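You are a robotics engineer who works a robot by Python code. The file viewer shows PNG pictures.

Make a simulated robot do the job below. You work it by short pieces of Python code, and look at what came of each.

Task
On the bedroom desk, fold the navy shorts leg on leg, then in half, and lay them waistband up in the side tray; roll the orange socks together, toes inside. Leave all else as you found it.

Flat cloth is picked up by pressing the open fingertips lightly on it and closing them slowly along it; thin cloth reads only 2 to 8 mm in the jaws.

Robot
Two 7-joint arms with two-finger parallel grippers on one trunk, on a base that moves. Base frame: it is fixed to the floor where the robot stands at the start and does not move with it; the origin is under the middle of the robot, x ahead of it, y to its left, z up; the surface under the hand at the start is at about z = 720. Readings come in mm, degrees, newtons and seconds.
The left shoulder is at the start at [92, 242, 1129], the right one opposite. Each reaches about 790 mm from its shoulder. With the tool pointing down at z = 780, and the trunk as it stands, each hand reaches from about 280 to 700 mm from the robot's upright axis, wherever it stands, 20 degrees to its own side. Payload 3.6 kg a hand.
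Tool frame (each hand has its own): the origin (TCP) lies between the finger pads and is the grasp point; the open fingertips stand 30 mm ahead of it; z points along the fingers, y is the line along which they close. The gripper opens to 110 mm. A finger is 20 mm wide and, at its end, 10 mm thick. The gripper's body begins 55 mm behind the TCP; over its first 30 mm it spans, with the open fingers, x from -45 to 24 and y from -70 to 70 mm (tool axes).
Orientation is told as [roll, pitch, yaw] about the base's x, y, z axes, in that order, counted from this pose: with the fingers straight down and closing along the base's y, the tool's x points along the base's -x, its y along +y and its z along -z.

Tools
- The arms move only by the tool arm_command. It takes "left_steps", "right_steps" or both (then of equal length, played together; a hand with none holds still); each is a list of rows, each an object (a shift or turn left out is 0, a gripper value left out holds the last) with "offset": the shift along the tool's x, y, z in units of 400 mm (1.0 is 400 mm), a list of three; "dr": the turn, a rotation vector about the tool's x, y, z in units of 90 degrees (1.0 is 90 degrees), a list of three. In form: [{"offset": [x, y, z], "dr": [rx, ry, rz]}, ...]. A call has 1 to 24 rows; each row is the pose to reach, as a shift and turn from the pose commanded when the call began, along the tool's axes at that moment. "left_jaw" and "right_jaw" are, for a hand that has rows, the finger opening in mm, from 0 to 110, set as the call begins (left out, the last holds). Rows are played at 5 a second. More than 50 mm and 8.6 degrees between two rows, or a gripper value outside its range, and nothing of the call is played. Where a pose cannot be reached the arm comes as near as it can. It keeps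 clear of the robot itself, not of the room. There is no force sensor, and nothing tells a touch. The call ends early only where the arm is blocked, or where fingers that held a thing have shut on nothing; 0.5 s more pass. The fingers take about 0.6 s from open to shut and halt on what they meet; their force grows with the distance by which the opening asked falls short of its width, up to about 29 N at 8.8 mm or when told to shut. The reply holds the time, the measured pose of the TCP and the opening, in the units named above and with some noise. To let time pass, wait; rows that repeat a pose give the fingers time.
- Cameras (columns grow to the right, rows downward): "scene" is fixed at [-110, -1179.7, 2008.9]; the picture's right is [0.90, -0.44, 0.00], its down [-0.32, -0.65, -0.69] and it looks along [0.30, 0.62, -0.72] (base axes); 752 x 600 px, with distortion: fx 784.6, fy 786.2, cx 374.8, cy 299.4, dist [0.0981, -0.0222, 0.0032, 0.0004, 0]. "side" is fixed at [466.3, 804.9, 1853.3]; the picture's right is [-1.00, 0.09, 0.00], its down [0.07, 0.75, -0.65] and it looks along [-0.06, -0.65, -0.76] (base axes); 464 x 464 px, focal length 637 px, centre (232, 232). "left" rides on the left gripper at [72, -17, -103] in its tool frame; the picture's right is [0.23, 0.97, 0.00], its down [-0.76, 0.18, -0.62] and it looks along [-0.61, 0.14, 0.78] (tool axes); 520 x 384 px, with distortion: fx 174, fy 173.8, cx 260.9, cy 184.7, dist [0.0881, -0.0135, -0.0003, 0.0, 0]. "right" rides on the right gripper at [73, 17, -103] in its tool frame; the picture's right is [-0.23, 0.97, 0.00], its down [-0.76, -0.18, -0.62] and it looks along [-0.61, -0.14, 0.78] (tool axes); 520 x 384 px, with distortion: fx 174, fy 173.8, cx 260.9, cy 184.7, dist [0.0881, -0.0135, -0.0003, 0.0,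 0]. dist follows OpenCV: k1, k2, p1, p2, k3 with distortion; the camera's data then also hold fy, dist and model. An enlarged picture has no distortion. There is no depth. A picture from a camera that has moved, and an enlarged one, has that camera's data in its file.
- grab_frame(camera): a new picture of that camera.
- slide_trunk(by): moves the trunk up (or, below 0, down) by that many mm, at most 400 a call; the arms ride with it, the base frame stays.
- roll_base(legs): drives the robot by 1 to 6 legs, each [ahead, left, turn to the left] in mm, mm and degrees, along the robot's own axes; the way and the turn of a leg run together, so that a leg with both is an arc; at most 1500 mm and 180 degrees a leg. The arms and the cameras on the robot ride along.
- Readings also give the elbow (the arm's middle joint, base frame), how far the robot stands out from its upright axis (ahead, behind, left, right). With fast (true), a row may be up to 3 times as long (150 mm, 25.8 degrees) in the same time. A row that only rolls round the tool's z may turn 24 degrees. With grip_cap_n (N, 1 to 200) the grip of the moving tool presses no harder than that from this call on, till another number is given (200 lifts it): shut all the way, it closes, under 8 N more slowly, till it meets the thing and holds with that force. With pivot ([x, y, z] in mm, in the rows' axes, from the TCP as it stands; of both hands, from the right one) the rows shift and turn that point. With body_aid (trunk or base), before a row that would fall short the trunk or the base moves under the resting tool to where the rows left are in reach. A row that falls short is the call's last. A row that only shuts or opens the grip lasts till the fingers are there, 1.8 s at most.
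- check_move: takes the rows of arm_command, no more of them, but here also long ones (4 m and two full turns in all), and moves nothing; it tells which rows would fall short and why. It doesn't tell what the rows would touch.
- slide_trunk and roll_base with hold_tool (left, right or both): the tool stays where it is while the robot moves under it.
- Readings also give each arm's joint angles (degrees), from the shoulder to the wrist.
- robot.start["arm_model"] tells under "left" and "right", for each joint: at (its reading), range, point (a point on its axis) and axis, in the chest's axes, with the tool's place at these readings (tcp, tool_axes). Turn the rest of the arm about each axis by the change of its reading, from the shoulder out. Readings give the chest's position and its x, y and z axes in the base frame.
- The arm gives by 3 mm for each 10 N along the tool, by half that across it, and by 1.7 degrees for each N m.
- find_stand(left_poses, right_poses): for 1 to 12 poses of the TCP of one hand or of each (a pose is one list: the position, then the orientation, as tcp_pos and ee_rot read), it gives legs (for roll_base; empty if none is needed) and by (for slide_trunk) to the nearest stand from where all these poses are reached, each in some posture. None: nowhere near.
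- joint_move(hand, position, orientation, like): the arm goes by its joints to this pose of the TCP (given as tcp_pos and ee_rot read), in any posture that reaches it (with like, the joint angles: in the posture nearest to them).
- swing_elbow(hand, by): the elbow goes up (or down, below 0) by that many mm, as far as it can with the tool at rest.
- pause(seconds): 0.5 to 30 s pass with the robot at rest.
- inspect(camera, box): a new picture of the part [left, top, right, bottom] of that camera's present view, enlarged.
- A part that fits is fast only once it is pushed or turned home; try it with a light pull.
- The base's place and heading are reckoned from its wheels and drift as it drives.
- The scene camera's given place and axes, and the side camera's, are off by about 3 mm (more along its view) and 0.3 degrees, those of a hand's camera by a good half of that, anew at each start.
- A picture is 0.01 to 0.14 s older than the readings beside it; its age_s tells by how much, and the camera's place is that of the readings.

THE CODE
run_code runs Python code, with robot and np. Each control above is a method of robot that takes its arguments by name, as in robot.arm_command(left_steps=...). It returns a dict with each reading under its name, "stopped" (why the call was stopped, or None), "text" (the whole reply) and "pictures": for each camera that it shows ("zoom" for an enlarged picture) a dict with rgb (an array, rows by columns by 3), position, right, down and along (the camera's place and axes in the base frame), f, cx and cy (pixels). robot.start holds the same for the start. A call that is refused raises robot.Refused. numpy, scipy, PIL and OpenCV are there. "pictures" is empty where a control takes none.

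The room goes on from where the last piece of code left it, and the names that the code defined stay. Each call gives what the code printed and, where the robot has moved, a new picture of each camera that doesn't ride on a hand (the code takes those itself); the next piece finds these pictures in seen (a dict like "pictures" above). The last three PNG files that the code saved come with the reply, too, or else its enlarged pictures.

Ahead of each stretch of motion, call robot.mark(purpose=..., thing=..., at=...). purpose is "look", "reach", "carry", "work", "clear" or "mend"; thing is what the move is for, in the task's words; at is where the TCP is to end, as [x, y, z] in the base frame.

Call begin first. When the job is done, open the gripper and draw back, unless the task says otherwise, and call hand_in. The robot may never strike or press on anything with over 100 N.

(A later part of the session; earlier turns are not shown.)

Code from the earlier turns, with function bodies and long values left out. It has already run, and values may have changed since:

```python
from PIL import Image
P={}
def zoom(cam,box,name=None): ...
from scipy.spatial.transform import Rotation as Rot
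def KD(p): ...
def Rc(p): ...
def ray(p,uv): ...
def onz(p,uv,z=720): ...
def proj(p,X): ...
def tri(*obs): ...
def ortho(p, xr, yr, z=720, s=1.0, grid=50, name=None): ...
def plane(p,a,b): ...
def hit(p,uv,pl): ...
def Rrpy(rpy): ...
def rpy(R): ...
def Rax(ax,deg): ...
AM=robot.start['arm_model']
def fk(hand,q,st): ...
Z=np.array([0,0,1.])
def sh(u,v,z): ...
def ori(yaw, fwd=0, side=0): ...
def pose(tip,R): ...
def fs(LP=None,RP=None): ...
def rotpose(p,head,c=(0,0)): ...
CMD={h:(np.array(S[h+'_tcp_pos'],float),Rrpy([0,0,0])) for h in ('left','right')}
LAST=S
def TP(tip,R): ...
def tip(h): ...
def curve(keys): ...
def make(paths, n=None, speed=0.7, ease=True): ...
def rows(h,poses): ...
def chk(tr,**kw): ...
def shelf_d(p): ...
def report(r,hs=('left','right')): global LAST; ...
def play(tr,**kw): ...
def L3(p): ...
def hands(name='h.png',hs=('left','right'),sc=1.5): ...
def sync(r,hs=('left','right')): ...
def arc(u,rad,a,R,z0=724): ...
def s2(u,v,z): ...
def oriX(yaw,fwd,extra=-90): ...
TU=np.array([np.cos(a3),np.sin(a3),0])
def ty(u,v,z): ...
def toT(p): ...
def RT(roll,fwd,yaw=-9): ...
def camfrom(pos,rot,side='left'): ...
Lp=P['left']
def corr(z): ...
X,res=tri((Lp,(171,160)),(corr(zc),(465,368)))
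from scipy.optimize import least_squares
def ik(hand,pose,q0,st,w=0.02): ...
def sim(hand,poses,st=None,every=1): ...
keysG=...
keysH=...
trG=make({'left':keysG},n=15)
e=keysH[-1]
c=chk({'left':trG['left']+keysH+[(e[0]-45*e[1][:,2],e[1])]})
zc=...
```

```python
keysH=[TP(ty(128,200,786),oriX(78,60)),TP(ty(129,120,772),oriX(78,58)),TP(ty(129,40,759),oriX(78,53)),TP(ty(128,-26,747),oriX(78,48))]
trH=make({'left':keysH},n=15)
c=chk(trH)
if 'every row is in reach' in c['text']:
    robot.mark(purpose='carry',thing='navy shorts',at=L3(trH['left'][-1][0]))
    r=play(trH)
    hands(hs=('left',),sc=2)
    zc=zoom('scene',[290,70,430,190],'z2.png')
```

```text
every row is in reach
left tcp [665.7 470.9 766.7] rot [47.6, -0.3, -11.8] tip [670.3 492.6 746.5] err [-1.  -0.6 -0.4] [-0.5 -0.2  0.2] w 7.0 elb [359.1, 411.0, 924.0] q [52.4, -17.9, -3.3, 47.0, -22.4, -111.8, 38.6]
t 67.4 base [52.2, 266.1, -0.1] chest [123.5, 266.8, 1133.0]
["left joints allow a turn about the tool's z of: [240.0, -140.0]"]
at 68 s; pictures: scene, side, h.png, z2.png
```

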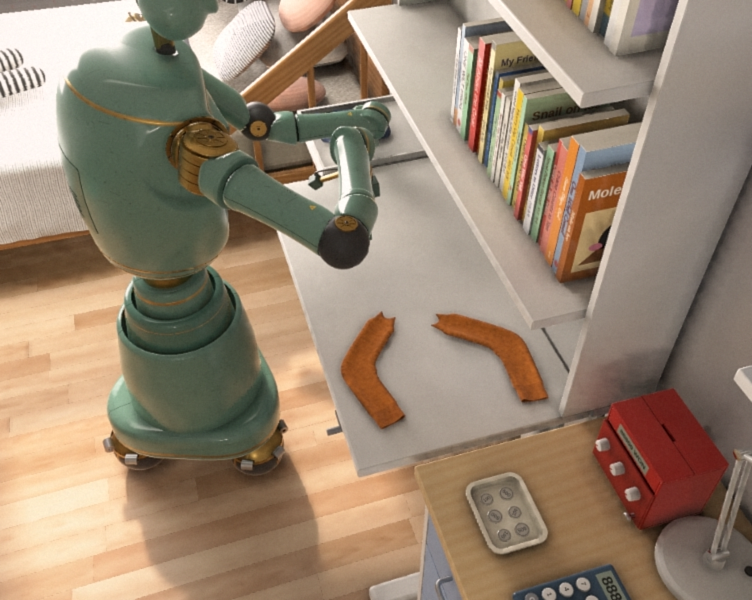

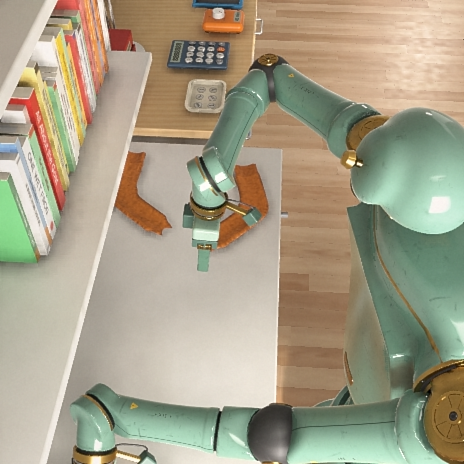

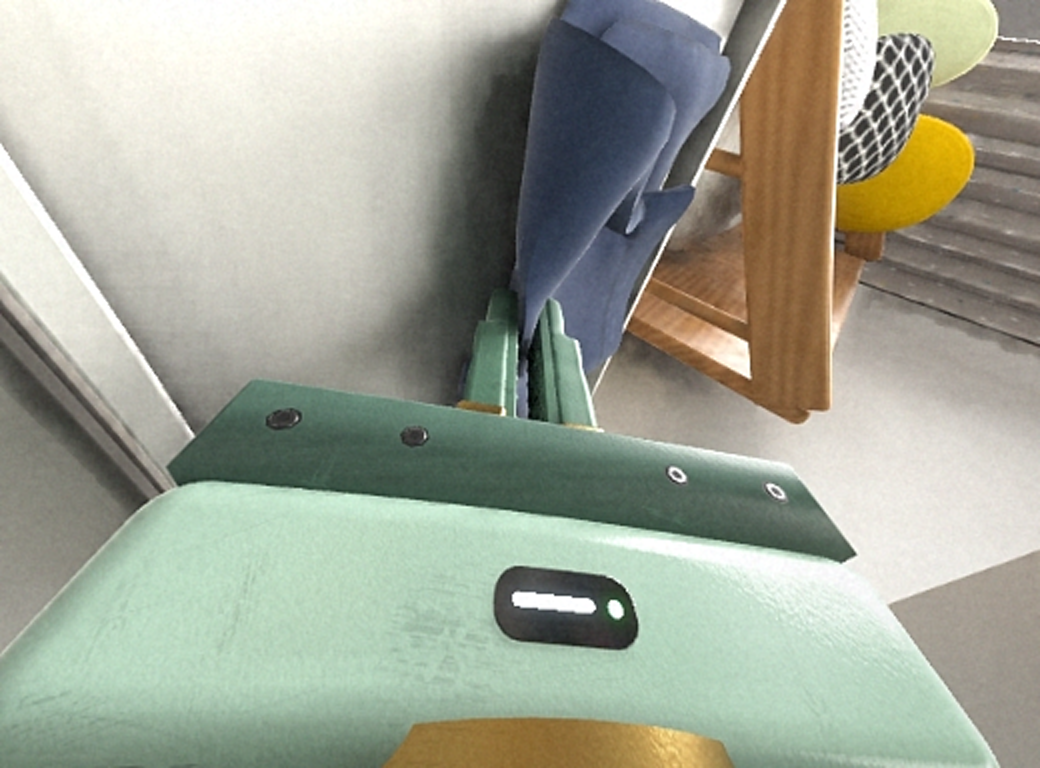

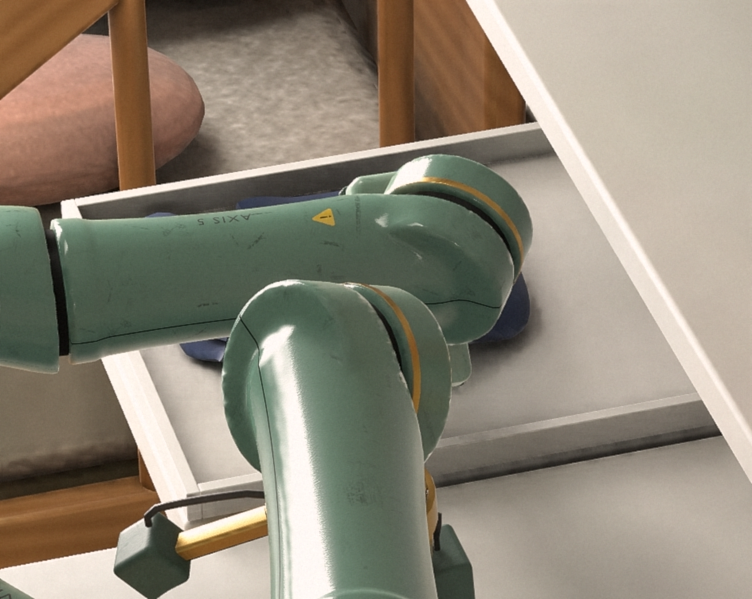

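```python
p,R=CMD['left']
trI=make({'left':[(p-20*R[:,2]+[0,0,-4],R),(p-52*R[:,2]+[0,0,-6]-6*TU,R)]},n=6)
trI['left']=[(p,R)]+trI['left']
c=chk(trI)
if 'every row is in reach' in c['text']:
    robot.mark(purpose='clear',thing='navy shorts',at=L3(trI['left'][-1][0]))
    r=play(trI,left_jaw=32)
    hands(hs=('left',),sc=2)
```

```text
every row is in reach
left tcp [652.  434.5 794.9] rot [47.6, -0.2, -12.0] tip [656.7 456.2 774.7] err [-0.8 -0.1 -1. ] [-0.4 -0.1 -0. ] w 32.0 elb [352.1, 402.1, 922.9] q [51.2, -19.0, -11.6, 53.0, -11.2, -124.4, 45.0]
t 69.6 base [52.2, 266.1, -0.1] chest [123.5, 266.6, 1133.6]
["left joints allow a turn about the tool's z of: [260.0, -130.0]"]
at 70 s; pictures: scene, side, h.png
```

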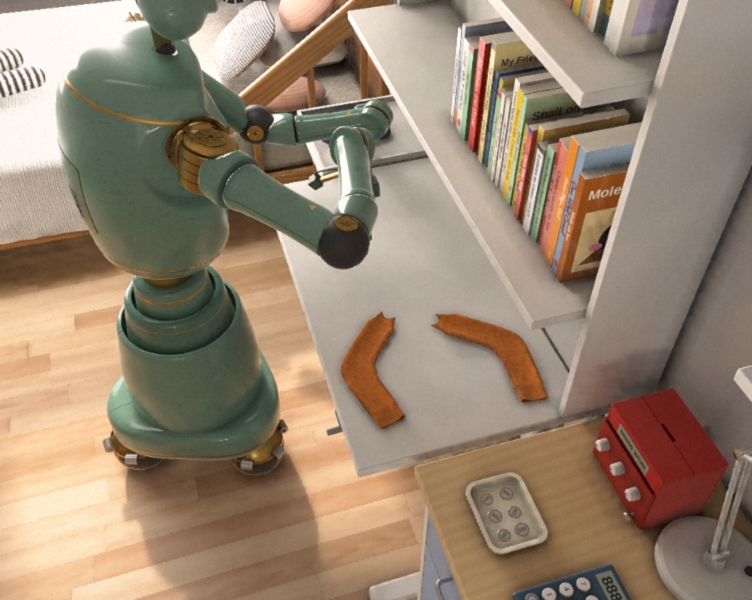

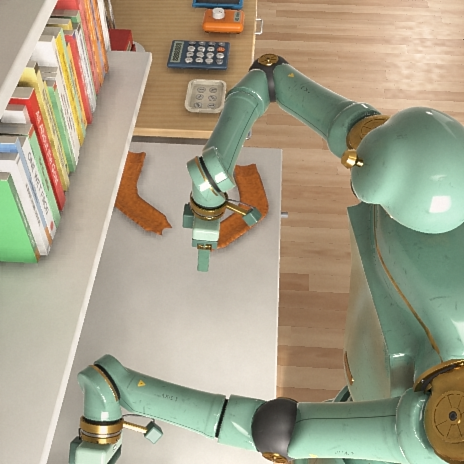

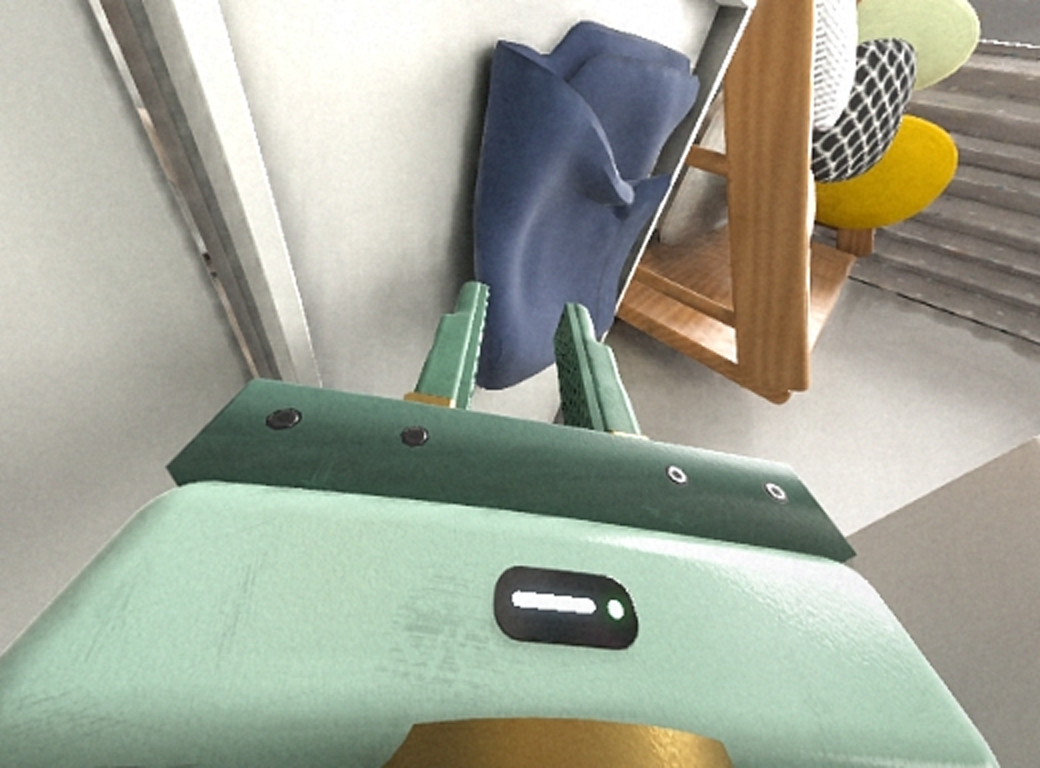

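```python
sync(r,('left',))
p,R=CMD['left']
trJ=make({'left':[(p-70*TU+[0,8,6],R),TP([490,450,850],ori(0,35))]},n=12)
c=chk(trJ); sim('left',trJ['left'],every=3)
if 'every row is in reach' in c['text']:
    robot.mark(purpose='clear',thing='navy shorts',at=L3(trJ['left'][-1][0]))
    r=play(trJ,left_jaw=60)
    hands(hs=('left',),sc=2)
    zc=zoom('scene',[290,70,430,190],'z2.png')
    ortho(P['left'],(500,850),(350,720),z=730,s=2,name='o.png')
```

```text
every row is in reach
0 [  45.  -19.  -12.   64.  -12. -128.   43.] e 0.0 elb [327. 403. 900.] wr [598. 305. 924.] shelf 56
3 [  28.  -18.  -14.   94.   -9. -132.   36.] e 0.0 elb [252. 403. 856.] wr [517. 334. 949.] shelf 141
6 [  15.  -20.  -13.  121.    1. -129.   32.] e 0.0 elb [187. 398. 840.] wr [434. 383. 991.] shelf 231
9 [   8.  -23.   -8.  138.   14. -126.   28.] e 0.0 elb [155. 383. 843.] wr [ 379.  430. 1020.] shelf 292
11 [   8.  -23.   -5.  142.   24. -128.   30.] e 0.0 elb [153. 384. 843.] wr [ 364.  450. 1030.] shelf 310
left tcp [473.  449.  874.4] rot [0.3, -34.8, 0.2] tip [490.1 449.2 849.8] err [ 0.2 -1.  -0.2] [0.2 0.2 0.4] w 60.2 elb [167.8, 474.0, 819.0] q [11.0, -5.2, -13.1, 142.3, 39.9, -138.2, 56.6]
t 73.5 base [52.2, 266.1, -0.1] chest [123.5, 266.7, 1133.1]
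["left joints allow a turn about the tool's z of: [290.0, 0.0]"]
at 74 s; pictures: scene, side, h.png, z2.png, o.png
```

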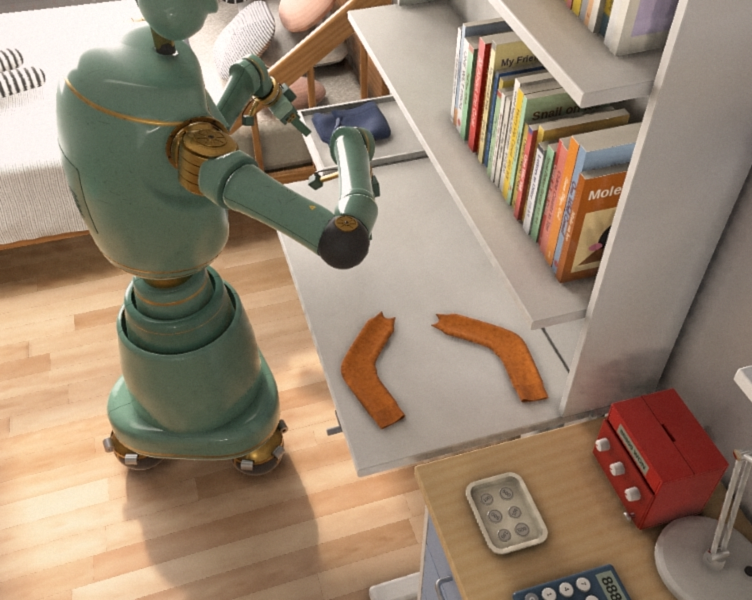

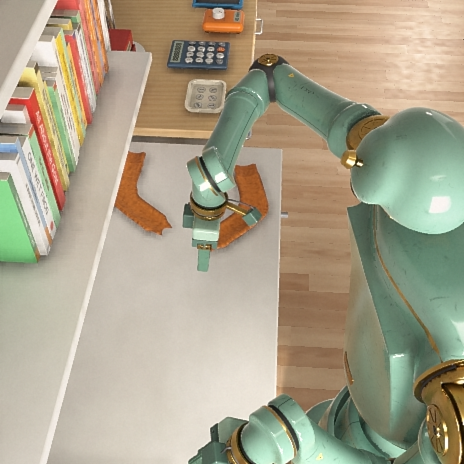

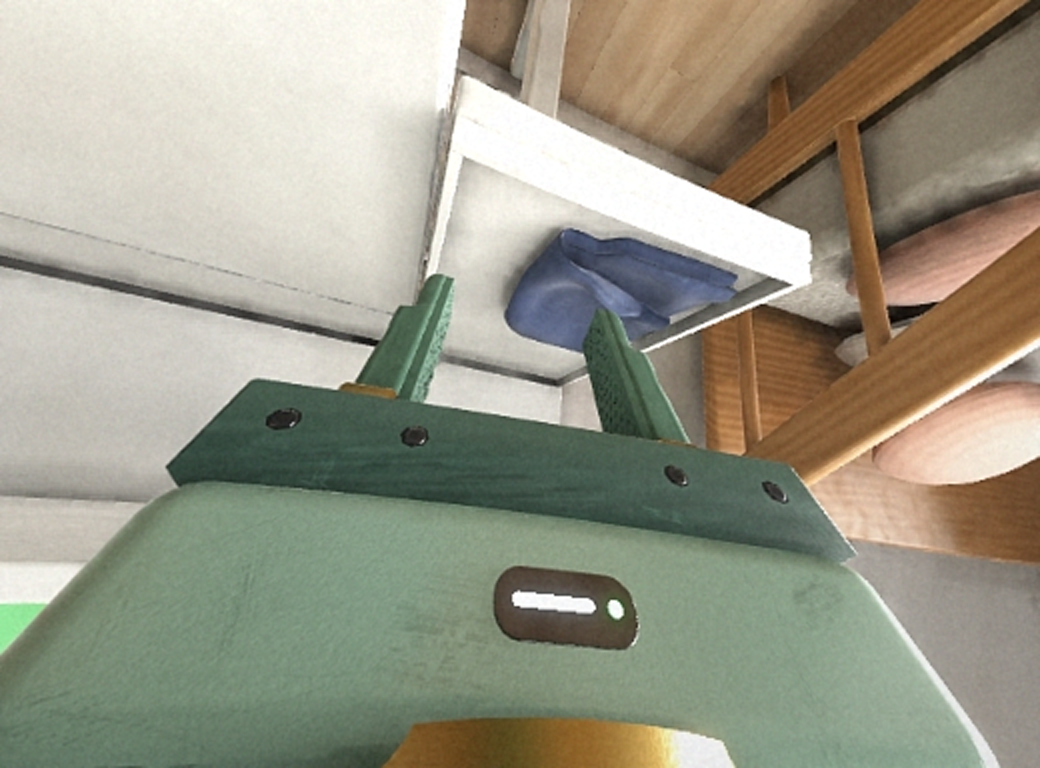

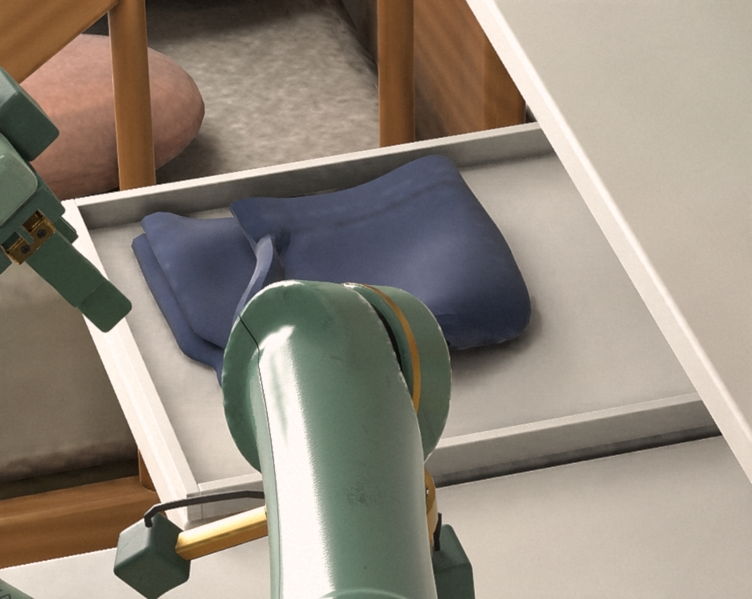

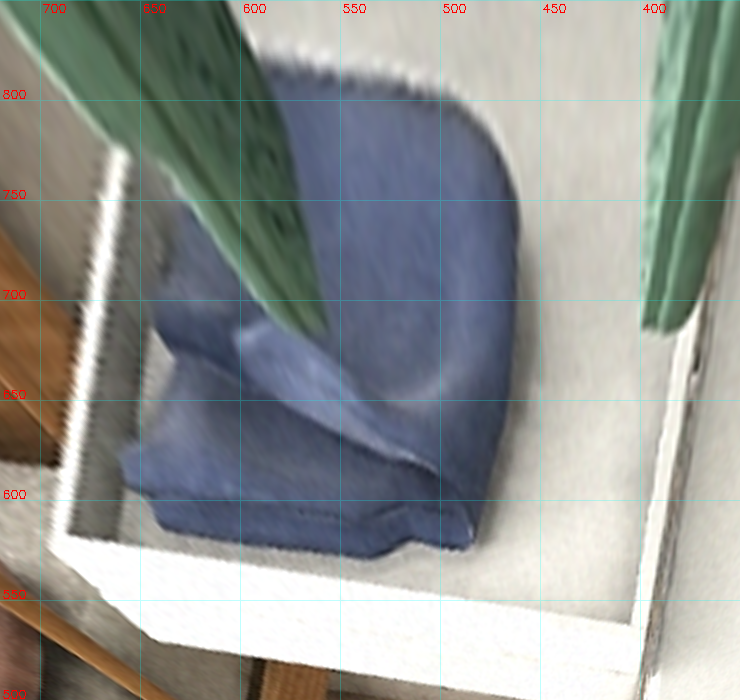

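```python
robot.mark(purpose='reach',thing='orange socks',at=[365,-445,900])
r=robot.roll_base(legs=[[-82,-446,0]])
sync(r); report(r)
hands()
zc=zoom('scene',[290,70,430,190],'z2.png')
zs=zoom('side',[100,120,300,280])
a=ortho(zs,(220,720),(-520,-60),z=726,s=1.7);b=ortho(P['right'],(220,720),(-520,-60),z=726,s=1.7)
Image.fromarray(np.hstack([a,b])).save('o.png')
```

```text
left tcp [3.914e+02 8.000e-01 8.745e+02] rot [0.3, -34.9, 0.4] tip [408.6   1.1 849.9] err [0. 0. 0.] [0. 0. 0.] w 60.2 elb [89.0, 38.8, 819.1] q [11.6, -2.4, -14.3, 142.3, 42.3, -139.1, 60.4]
right tcp [ 367.6 -447.6  899.6] rot [0.0, -5.3, -8.8] tip [ 370.3 -448.   869.7] err [0. 0. 0.] [0. 0. 0.] w 67.8 elb [211.1, -699.0, 1095.8] q [87.3, 66.6, -83.0, 133.7, 110.5, -106.9, 110.1]
t 77.7 base [-30.0, -184.5, 0.2] chest [42.5, -183.1, 1133.5]
at 78 s; pictures: scene, side, h.png, z2.png, o.png
```

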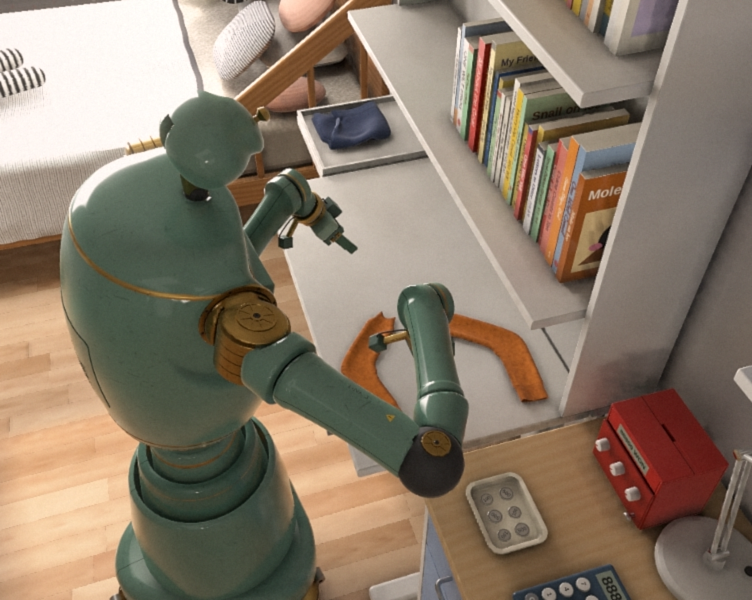

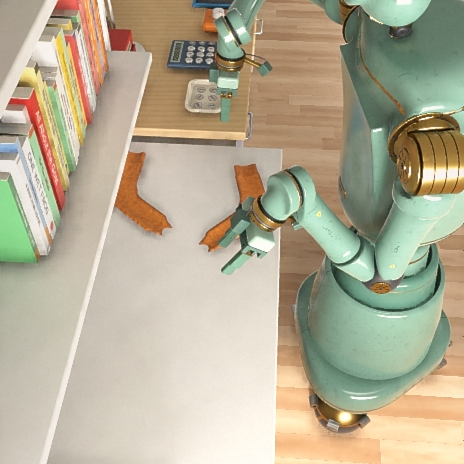

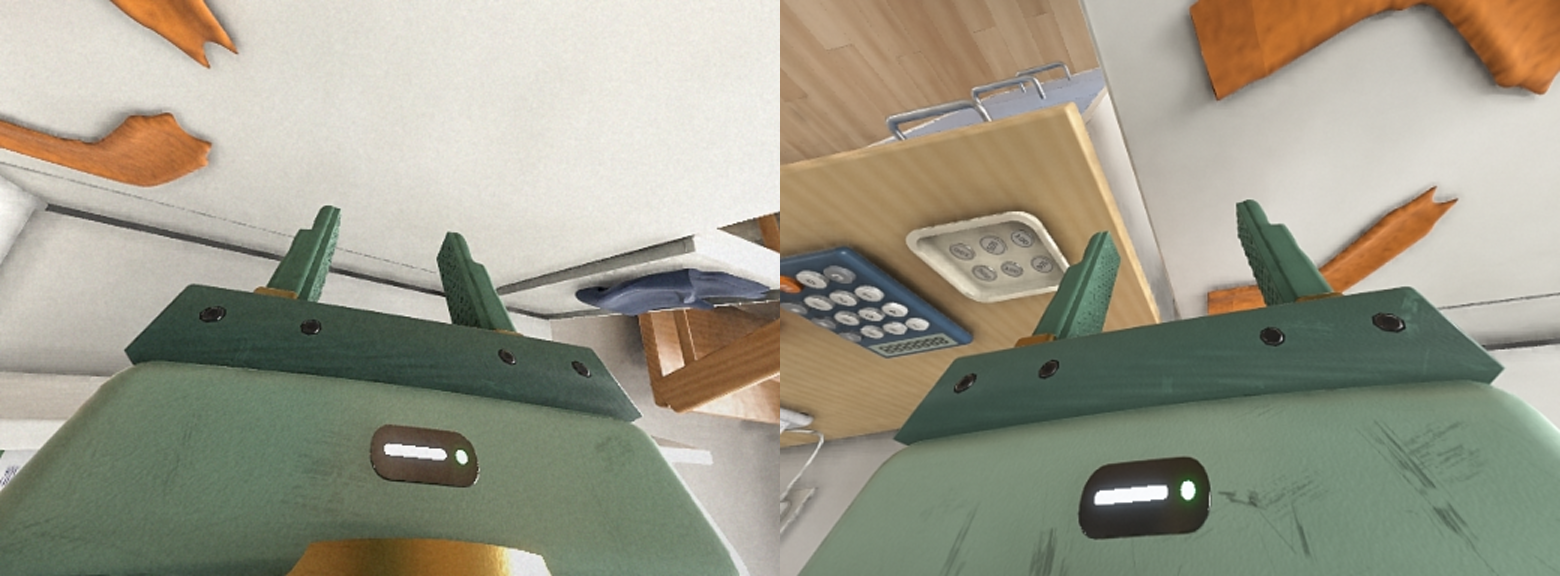

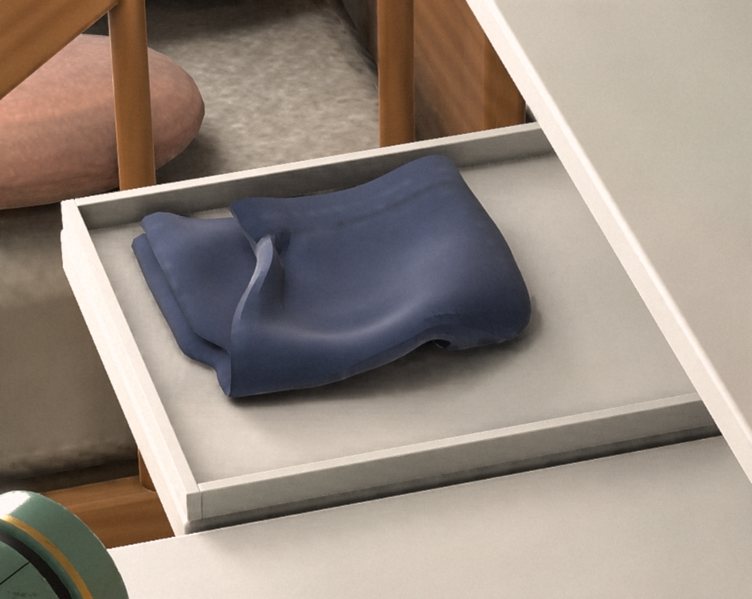

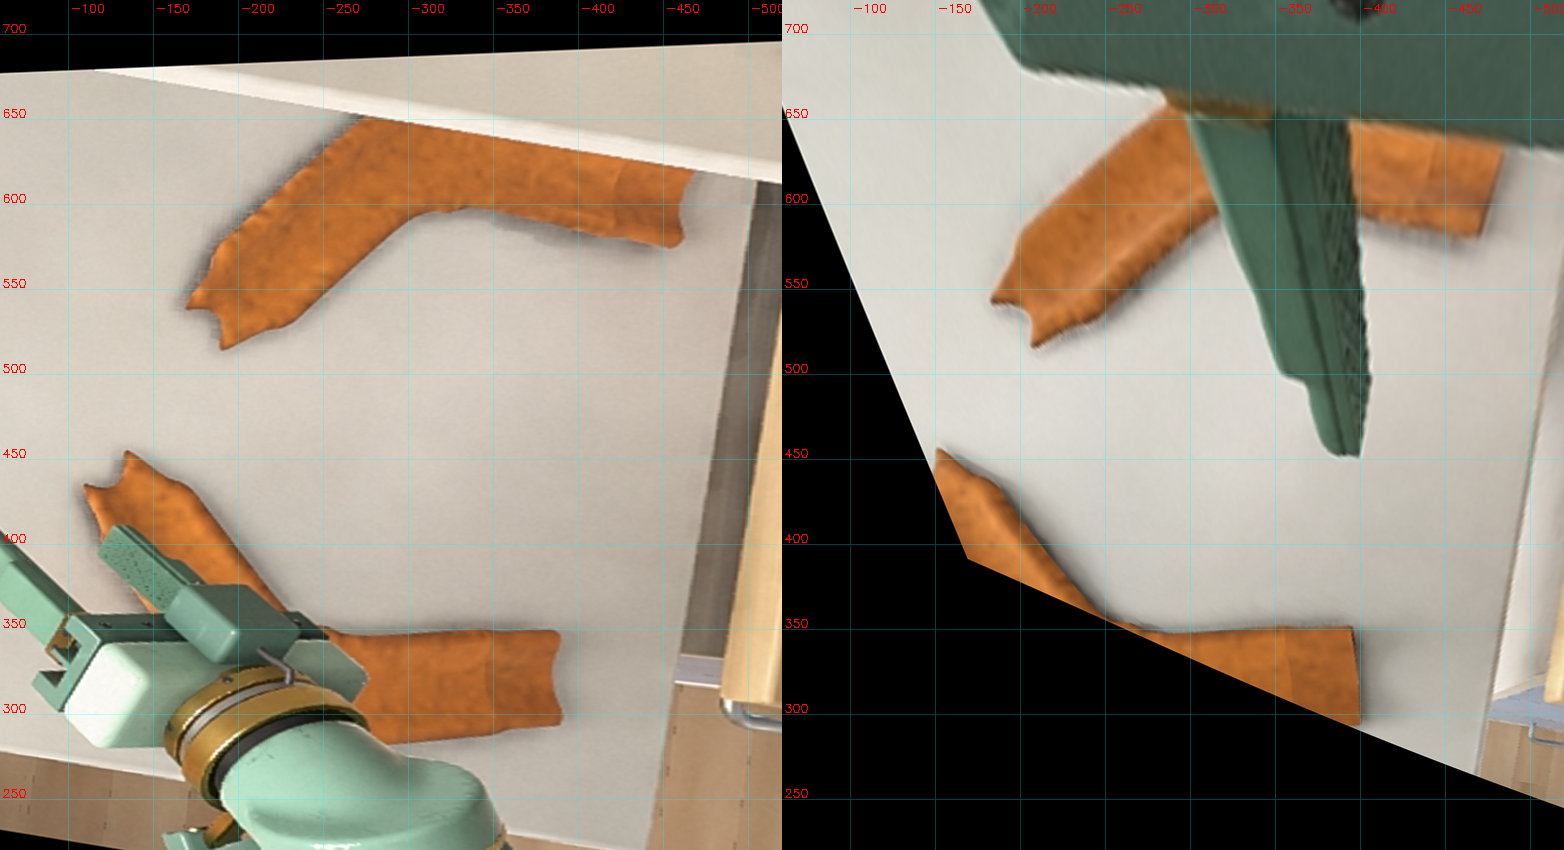

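```python
def Rfork(head,pitch,roll):
    # fingers along heading, tips up by pitch; roll 0 = closing horizontal, camera up; roll about tool z
    z=np.array([np.cos(np.radians(head))*np.cos(np.radians(pitch)),np.sin(np.radians(head))*np.cos(np.radians(pitch)),np.sin(np.radians(pitch))])
    x=Z-z*z[2]; x/=np.linalg.norm(x); y=np.cross(z,x)
    return np.c_[x,y,z]@Rax([0,0,1],roll)
def straight(tipp,head,pitch,st,q0=(30,30,-50,100)):
    zd=Rfork(head,pitch,0)[:,2]
    def f(x):
        _,t,R=fk('left',np.r_[x,0,0,0],st); return np.r_[t+30*R[:,2]-tipp,300*(R[:,2]-zd)]
    s=least_squares(f,q0); pts,t,R=fk('left',np.r_[s.x,0,0,0],st)
    Rf=Rfork(head,pitch,0); roll=np.degrees(np.arctan2(R[:,0]@Rf[:,1],R[:,0]@Rf[:,0]))
    return s.x.round(1),(t+30*R[:,2]).round(),R[:,2].round(3),pts[3].round(),round(roll,1),round(np.linalg.norm(s.fun),1)
for tp,hd in (((450,-150,960),-55),((440,-170,960),-52),((420,-150,960),-52),((440,-130,980),-52),((440,-170,930),-52),((420,-170,990),-52)):
    print(tp,hd,straight(np.array(tp,float),hd,0,LAST))
# height of the folded shorts
zl=zoom('left',[370,150,520,240],'z1.png')
```

```text
(450, -150, 960) -55 (array([ 38. ,  50.1, -54.8, 122.6]), array([ 456., -139.,  950.]), array([ 0.521, -0.852,  0.053]), array([172., 284., 942.]), np.float64(-130.4), np.float64(29.3))
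(440, -170, 960) -52 (array([ 31.3,  44.8, -50.8, 122. ]), array([ 448., -153.,  942.]), array([ 0.538, -0.837,  0.099]), array([157., 263., 913.]), np.float64(-137.0), np.float64(48.1))
(420, -150, 960) -52 (array([ 24.9,  49. , -46.4, 127.2]), array([ 425., -133.,  944.]), array([ 0.547, -0.832,  0.089]), array([130., 281., 920.]), np.float64(-137.6), np.float64(43.5))
(440, -130, 980) -52 (array([ 32.7,  54.3, -48.4, 127.1]), array([ 446., -113.,  967.]), array([ 0.546, -0.835,  0.069]), array([150., 300., 951.]), np.float64(-129.3), np.float64(39.4))
(440, -170, 930) -52 (array([ 27. ,  42. , -49.8, 119.9]), array([ 445., -158.,  916.]), array([ 0.562, -0.823,  0.081]), array([144., 251., 897.]), np.float64(-141.6), np.float64(36.5))
(420, -170, 990) -52 (array([ 31.2,  48.5, -49.6, 127.1]), array([ 430., -146.,  967.]), array([ 0.51 , -0.852,  0.121]), array([152., 278., 926.]), np.float64(-134.4), np.float64(62.4))
at 78 s; pictures: z1.png
```

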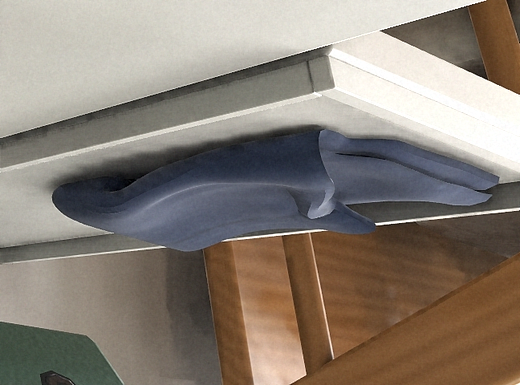

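```python
def straight2(tipp,pitch,st,q0=(30,30,-50,100)):
    def f(x):
        _,t,R=fk('left',np.r_[x,0,0,0],st); return np.r_[t+30*R[:,2]-tipp,300*(R[2,2]-np.sin(np.radians(pitch)))]
    s=least_squares(f,q0); pts,t,R=fk('left',np.r_[s.x,0,0,0],st)
    head=np.degrees(np.arctan2(R[1,2],R[0,2]))
    Rf=Rfork(head,pitch,0); roll=np.degrees(np.arctan2(R[:,0]@Rf[:,1],R[:,0]@Rf[:,0]))
    return s.x.round(1),round(float(head),1),pts[3].round(),round(float(roll),1),round(float(np.linalg.norm(s.fun)),1)
for tp in ((450,-150,960),(440,-100,960),(460,-80,960),(450,-100,930),(450,-100,990),(480,-60,960)):
    print(tp,straight2(np.array(tp,float),0,LAST),straight2(np.array(tp,float),10,LAST))
def hd(a): return np.array([np.cos(np.radians(a)),np.sin(np.radians(a)),0])
toeB=np.array([529.5,-195,0]); dB=hd(131)
toeA=np.array([446.,-136.5,0]); dA=hd(38)
gB=toeB-22*dB+725*Z; RB=ori(41,20)
tr=make({'right':[TP([470,-300,830],ori(20,15)),TP(gB+[-8,-8,55],RB),TP(gB+[0,0,28],RB)]},n=12)
keysL=[TP(gB+[-15,-12,50],RB),TP([450,-280,930],ori(70,20)),TP([330,-305,1030],ori(120,20)),TP([305,-285,975],ori(128,20)),TP([325,-238,875],ori(128,20)),TP([372,-195,795],ori(128,20)),TP(toeA-22*dA+740*Z,ori(128,20))]
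chk({'right':tr['right']+keysL}); sim('right',tr['right'][3::4]+keysL)
```

```text
(450, -150, 960) (array([ 50.8,  53.1, -65.7, 123.2]), -63.3, array([200., 293., 976.]), -123.7, 0.0) (array([ 25.7,  41. , -44.6, 123.2]), -54.3, array([141., 249., 894.]), -140.5, 0.0)
(440, -100, 960) (array([ 36.3,  59.8, -52.2, 128.5]), -57.8, array([149., 317., 977.]), -125.7, 0.0) (array([ 13. ,  43.8, -32.7, 128.5]), -48.1, array([ 90., 264., 895.]), -142.7, 0.0)
(460, -80, 960) (array([ 34.3,  60.1, -48.4, 126.5]), -54.3, array([144., 319., 977.]), -124.9, 0.0) (array([ 12.8,  43.5, -29.7, 126.5]), -44.9, array([ 90., 263., 894.]), -141.8, 0.0)
(450, -100, 930) (array([ 29.8,  55. , -48.6, 124.7]), -54.8, array([139., 302., 949.]), -131.4, 0.0) (array([  7.6,  35.7, -30. , 124.7]), -42.2, array([ 67., 229., 867.]), -151.4, 0.0)
(450, -100, 990) (array([ 47.5,  62.3, -58.3, 128.8]), -59.4, array([ 169.,  324., 1004.]), -118.8, 0.0) (array([ 22.5,  49.3, -36.8, 128.8]), -52.0, array([123., 284., 922.]), -133.8, 0.0)
(480, -60, 960) (array([ 32.9,  60.1, -45.2, 124.2]), -51.0, array([142., 320., 976.]), -124.1, 0.0) (array([ 13.1,  43.1, -27.2, 124.2]), -41.8, array([ 92., 263., 894.]), -140.9, 0.0)
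every row is in reach
0 [  84.   48.  -83.  124.  101. -105.  101.] e 0.0 elb [ 283. -638. 1066.] wr [ 386. -367. 1067.] shelf 160
1 [ 79.  31. -82. 103.  87. -94.  71.] e 0.0 elb [ 328. -557. 1027.] wr [ 445. -292. 1023.] shelf 114
2 [ 74.  20. -82.  84.  79. -79.  47.] e 0.0 elb [ 334. -504.  995.] wr [ 487. -261.  960.] shelf 77
3 [ 76.  24. -82.  91.  81. -83.  51.] e 0.0 elb [ 332. -525. 1005.] wr [ 472. -273.  982.] shelf 90
4 [ 90.  42. -75. 116. 114. -97.  32.] e 0.0 elb [ 310. -612. 1086.] wr [ 424. -351. 1137.] shelf 125
5 [ 100.   47.  -66.  125.  153. -115.    1.] e 0.0 elb [ 298. -632. 1135.] wr [ 368. -370. 1237.] shelf 178
6 [  91.   43.  -67.  131.  144. -112.   -2.] e 0.0 elb [ 308. -617. 1095.] wr [ 351. -344. 1182.] shelf 199
7 [  76.   34.  -72.  123.  122. -109.   -7.] e 0.0 elb [ 315. -574. 1019.] wr [ 371. -297. 1082.] shelf 186
8 [  68.   24.  -73.  104.  110. -105.  -20.] e 0.0 elb [ 315. -523.  971.] wr [ 418. -254. 1002.] shelf 146
9 [  66.   11.  -72.   79.  103. -101.  -35.] e 0.0 elb [ 321. -454.  955.] wr [ 475. -209.  947.] shelf 97
at 78 s; pictures: scene, side
```

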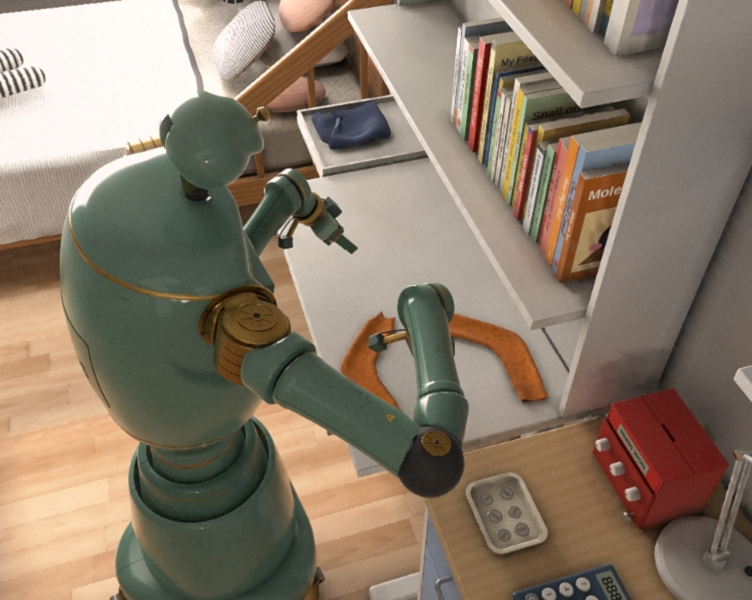

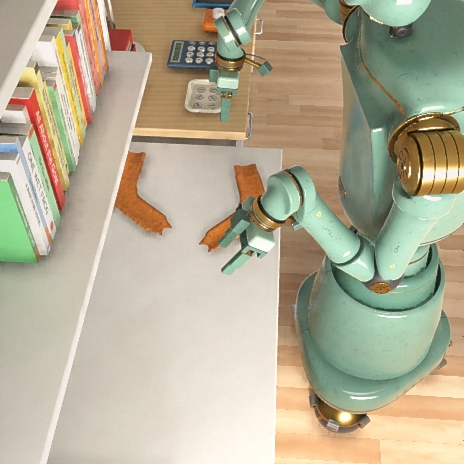

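```python
robot.mark(purpose='reach',thing='orange sock (far one, toe)',at=L3(TP(gB,RB)[0]))
r=play(tr,right_jaw=44)
hands()
b=ortho(P['right'],(420,640),(-320,-80),z=726,s=3,grid=20,name='o.png')
```

```text
right tcp [ 535.9 -217.6  781.2] rot [0.0, -19.9, 41.2] tip [ 543.6 -210.9  753. ] err [-0.3  0.7  0. ] [-0.1  0.1  0.2] w 43.8 elb [330.1, -501.9, 985.8] q [72.1, 19.9, -78.9, 84.0, 78.5, -81.7, 46.0]
t 80.7 base [-30.0, -184.2, 0.2] chest [42.9, -182.4, 1133.5]
["right joints allow a turn about the tool's z of: [130.0, -220.0]"]
at 81 s; pictures: scene, side, h.png, o.png
```

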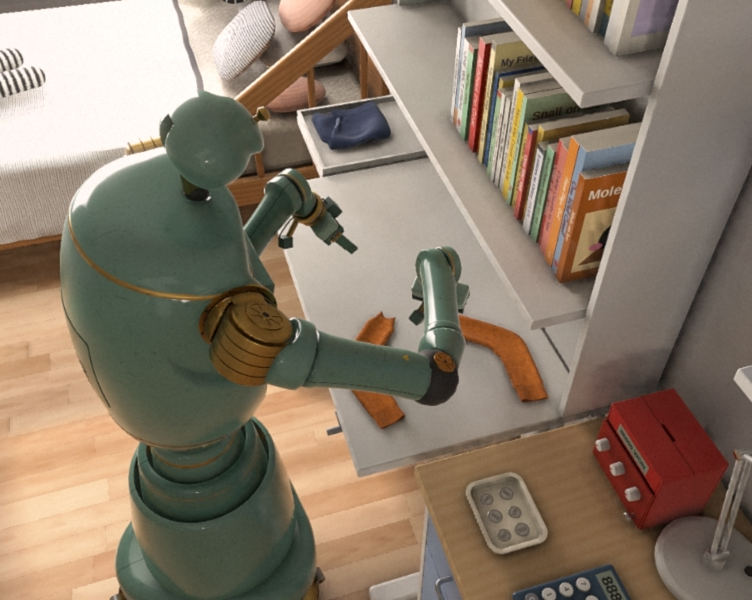

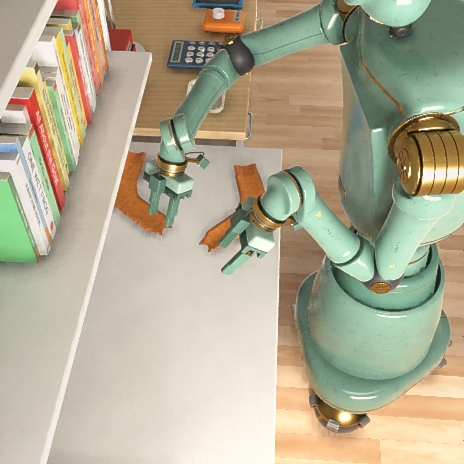

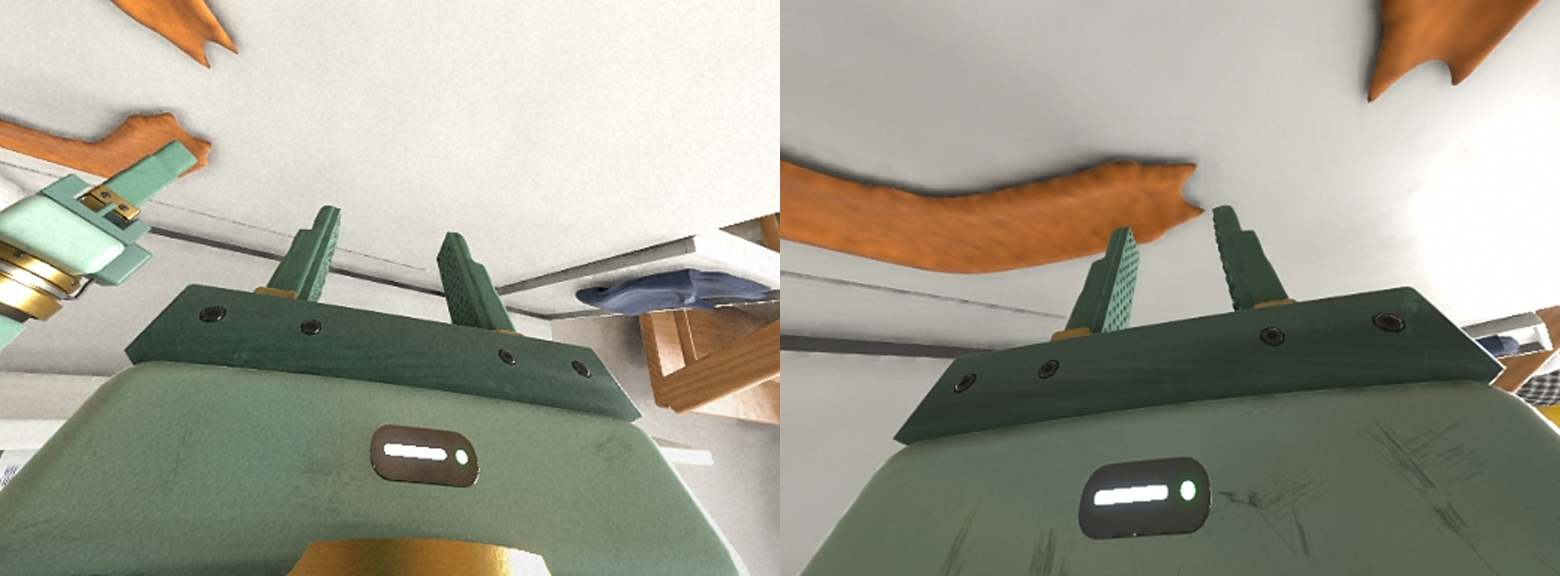

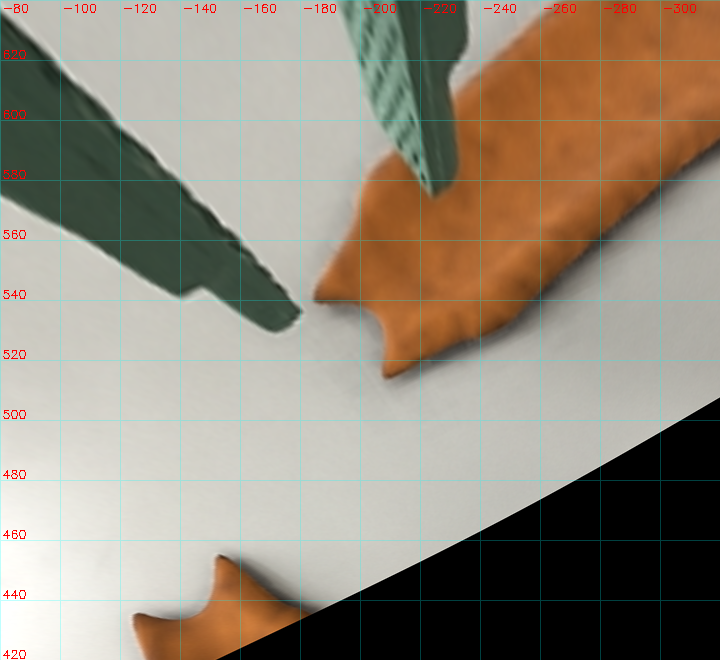

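```python
toeB=np.array([527.,-197,0]); toeA=np.array([445.,-139,0])
gB=toeB-25*dB+5*hd(41)+725*Z
robot.mark(purpose='reach',thing='orange sock (far one, toe)',at=L3(TP(gB,RB)[0]))
r=play(make({'right':[TP(gB,RB)]},n=4))
dz=r['right_tcp_pos'][2]-CMD['right'][0][2]
adj=float(np.clip(dz-2.0,-3,1.5)); print(dz,adj)
robot.mark(purpose='work',thing='orange sock (far one, toe)',at=L3(TP(gB,RB)[0]))
r=play(make({'right':[TP(gB+adj*Z,RB)]},n=2),right_jaw=0,grip_cap_n=7)
hands()
zr=zoom('right',[200,90,330,190],'z1.png')
```

```text
right tcp [ 539.5 -218.4  754.9] rot [-0.1, -19.9, 41.3] tip [ 547.2 -211.7  726.7] err [0.1 0.9 1.7] [-0.1  0.   0.3] w 43.8 elb [325.0, -494.9, 974.8] q [69.8, 18.6, -79.1, 79.8, 75.6, -77.9, 42.5]
t 81.8 base [-30.0, -184.2, 0.2] chest [42.5, -182.4, 1133.5]
["right joints allow a turn about the tool's z of: [160.0, -220.0]"]
1.7092213764227608 -0.29077862357723916
right tcp [ 539.6 -218.6  754.5] rot [0.1, -20.0, 40.8] tip [ 547.3 -211.9  726.3] err [0.2 0.7 1.6] [ 0.1  0.1 -0.2] w 2.9 elb [325.0, -496.1, 974.1] q [69.7, 18.6, -79.0, 79.9, 75.4, -77.8, 42.9]
t 85.0 base [-30.0, -184.2, 0.2] chest [42.7, -182.5, 1133.5]
["right joints allow a turn about the tool's z of: [160.0, -220.0]"]
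at 85 s; pictures: scene, side, h.png, z1.png
```

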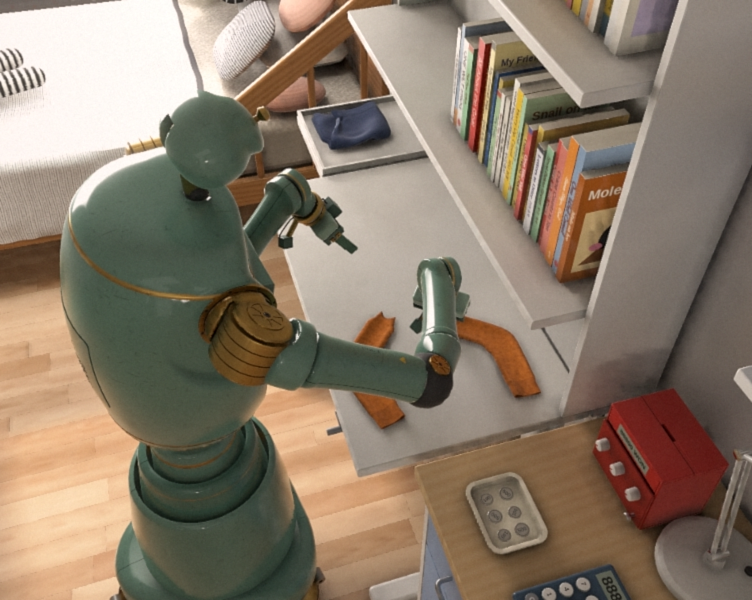

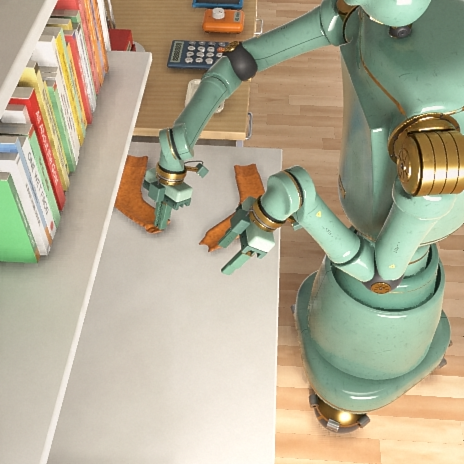

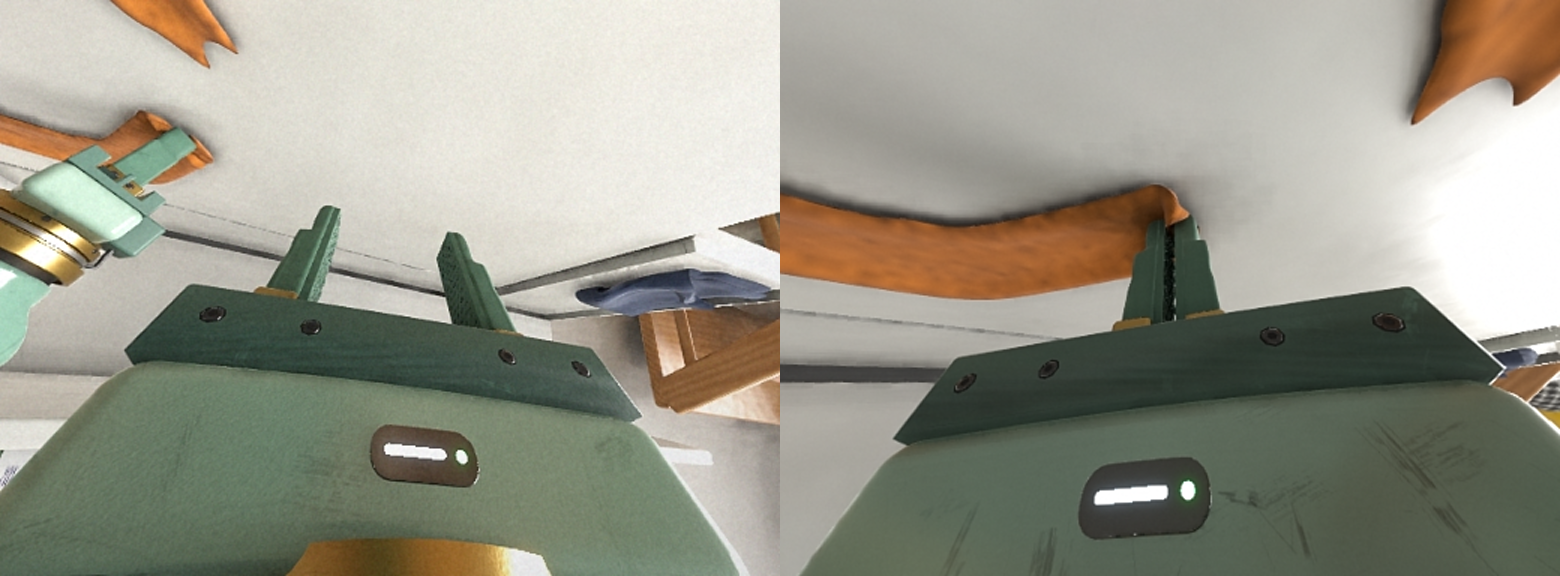

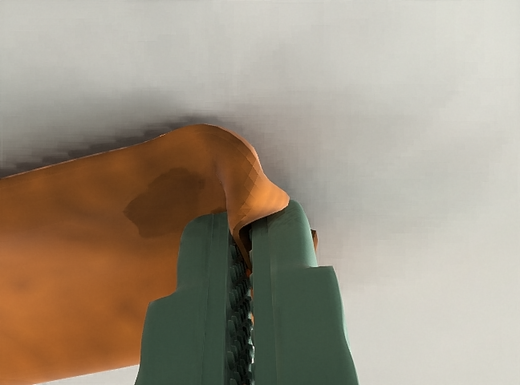

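```python
RA=ori(128,20)
trK=make({'right':[TP(gB+[-8,-10,45],RB),TP([480,-275,900],ori(62,20)),TP([400,-305,1015],ori(100,20)),TP([335,-300,1040],RA)]},n=17)
c=chk(trK)
if 'every row is in reach' in c['text']:
    robot.mark(purpose='carry',thing='orange sock (far one)',at=L3(trK['right'][-1][0]))
    r=play(trK,right_jaw=0,grip_cap_n=20)
    hands()
    zs=zoom('side',[170,60,330,260],'z1.png')
    zc=zoom('scene',[290,200,480,450],'z2.png')
```

```text
every row is in reach
right tcp [ 340.7 -308.  1068.7] rot [-0.2, -20.0, 127.9] tip [ 334.5 -299.8 1040.5] err [-0.6  0.1  0.5] [ 0.1 -0.1 -0.2] w 2.9 elb [309.0, -618.2, 1140.1] q [101.0, 43.5, -65.3, 121.7, 157.7, -118.9, -3.3]
t 88.9 base [-30.0, -184.2, 0.2] chest [42.9, -182.5, 1133.4]
["right joints allow a turn about the tool's z of: [220.0, -180.0]"]
at 90 s; pictures: scene, side, h.png, z1.png, z2.png
```

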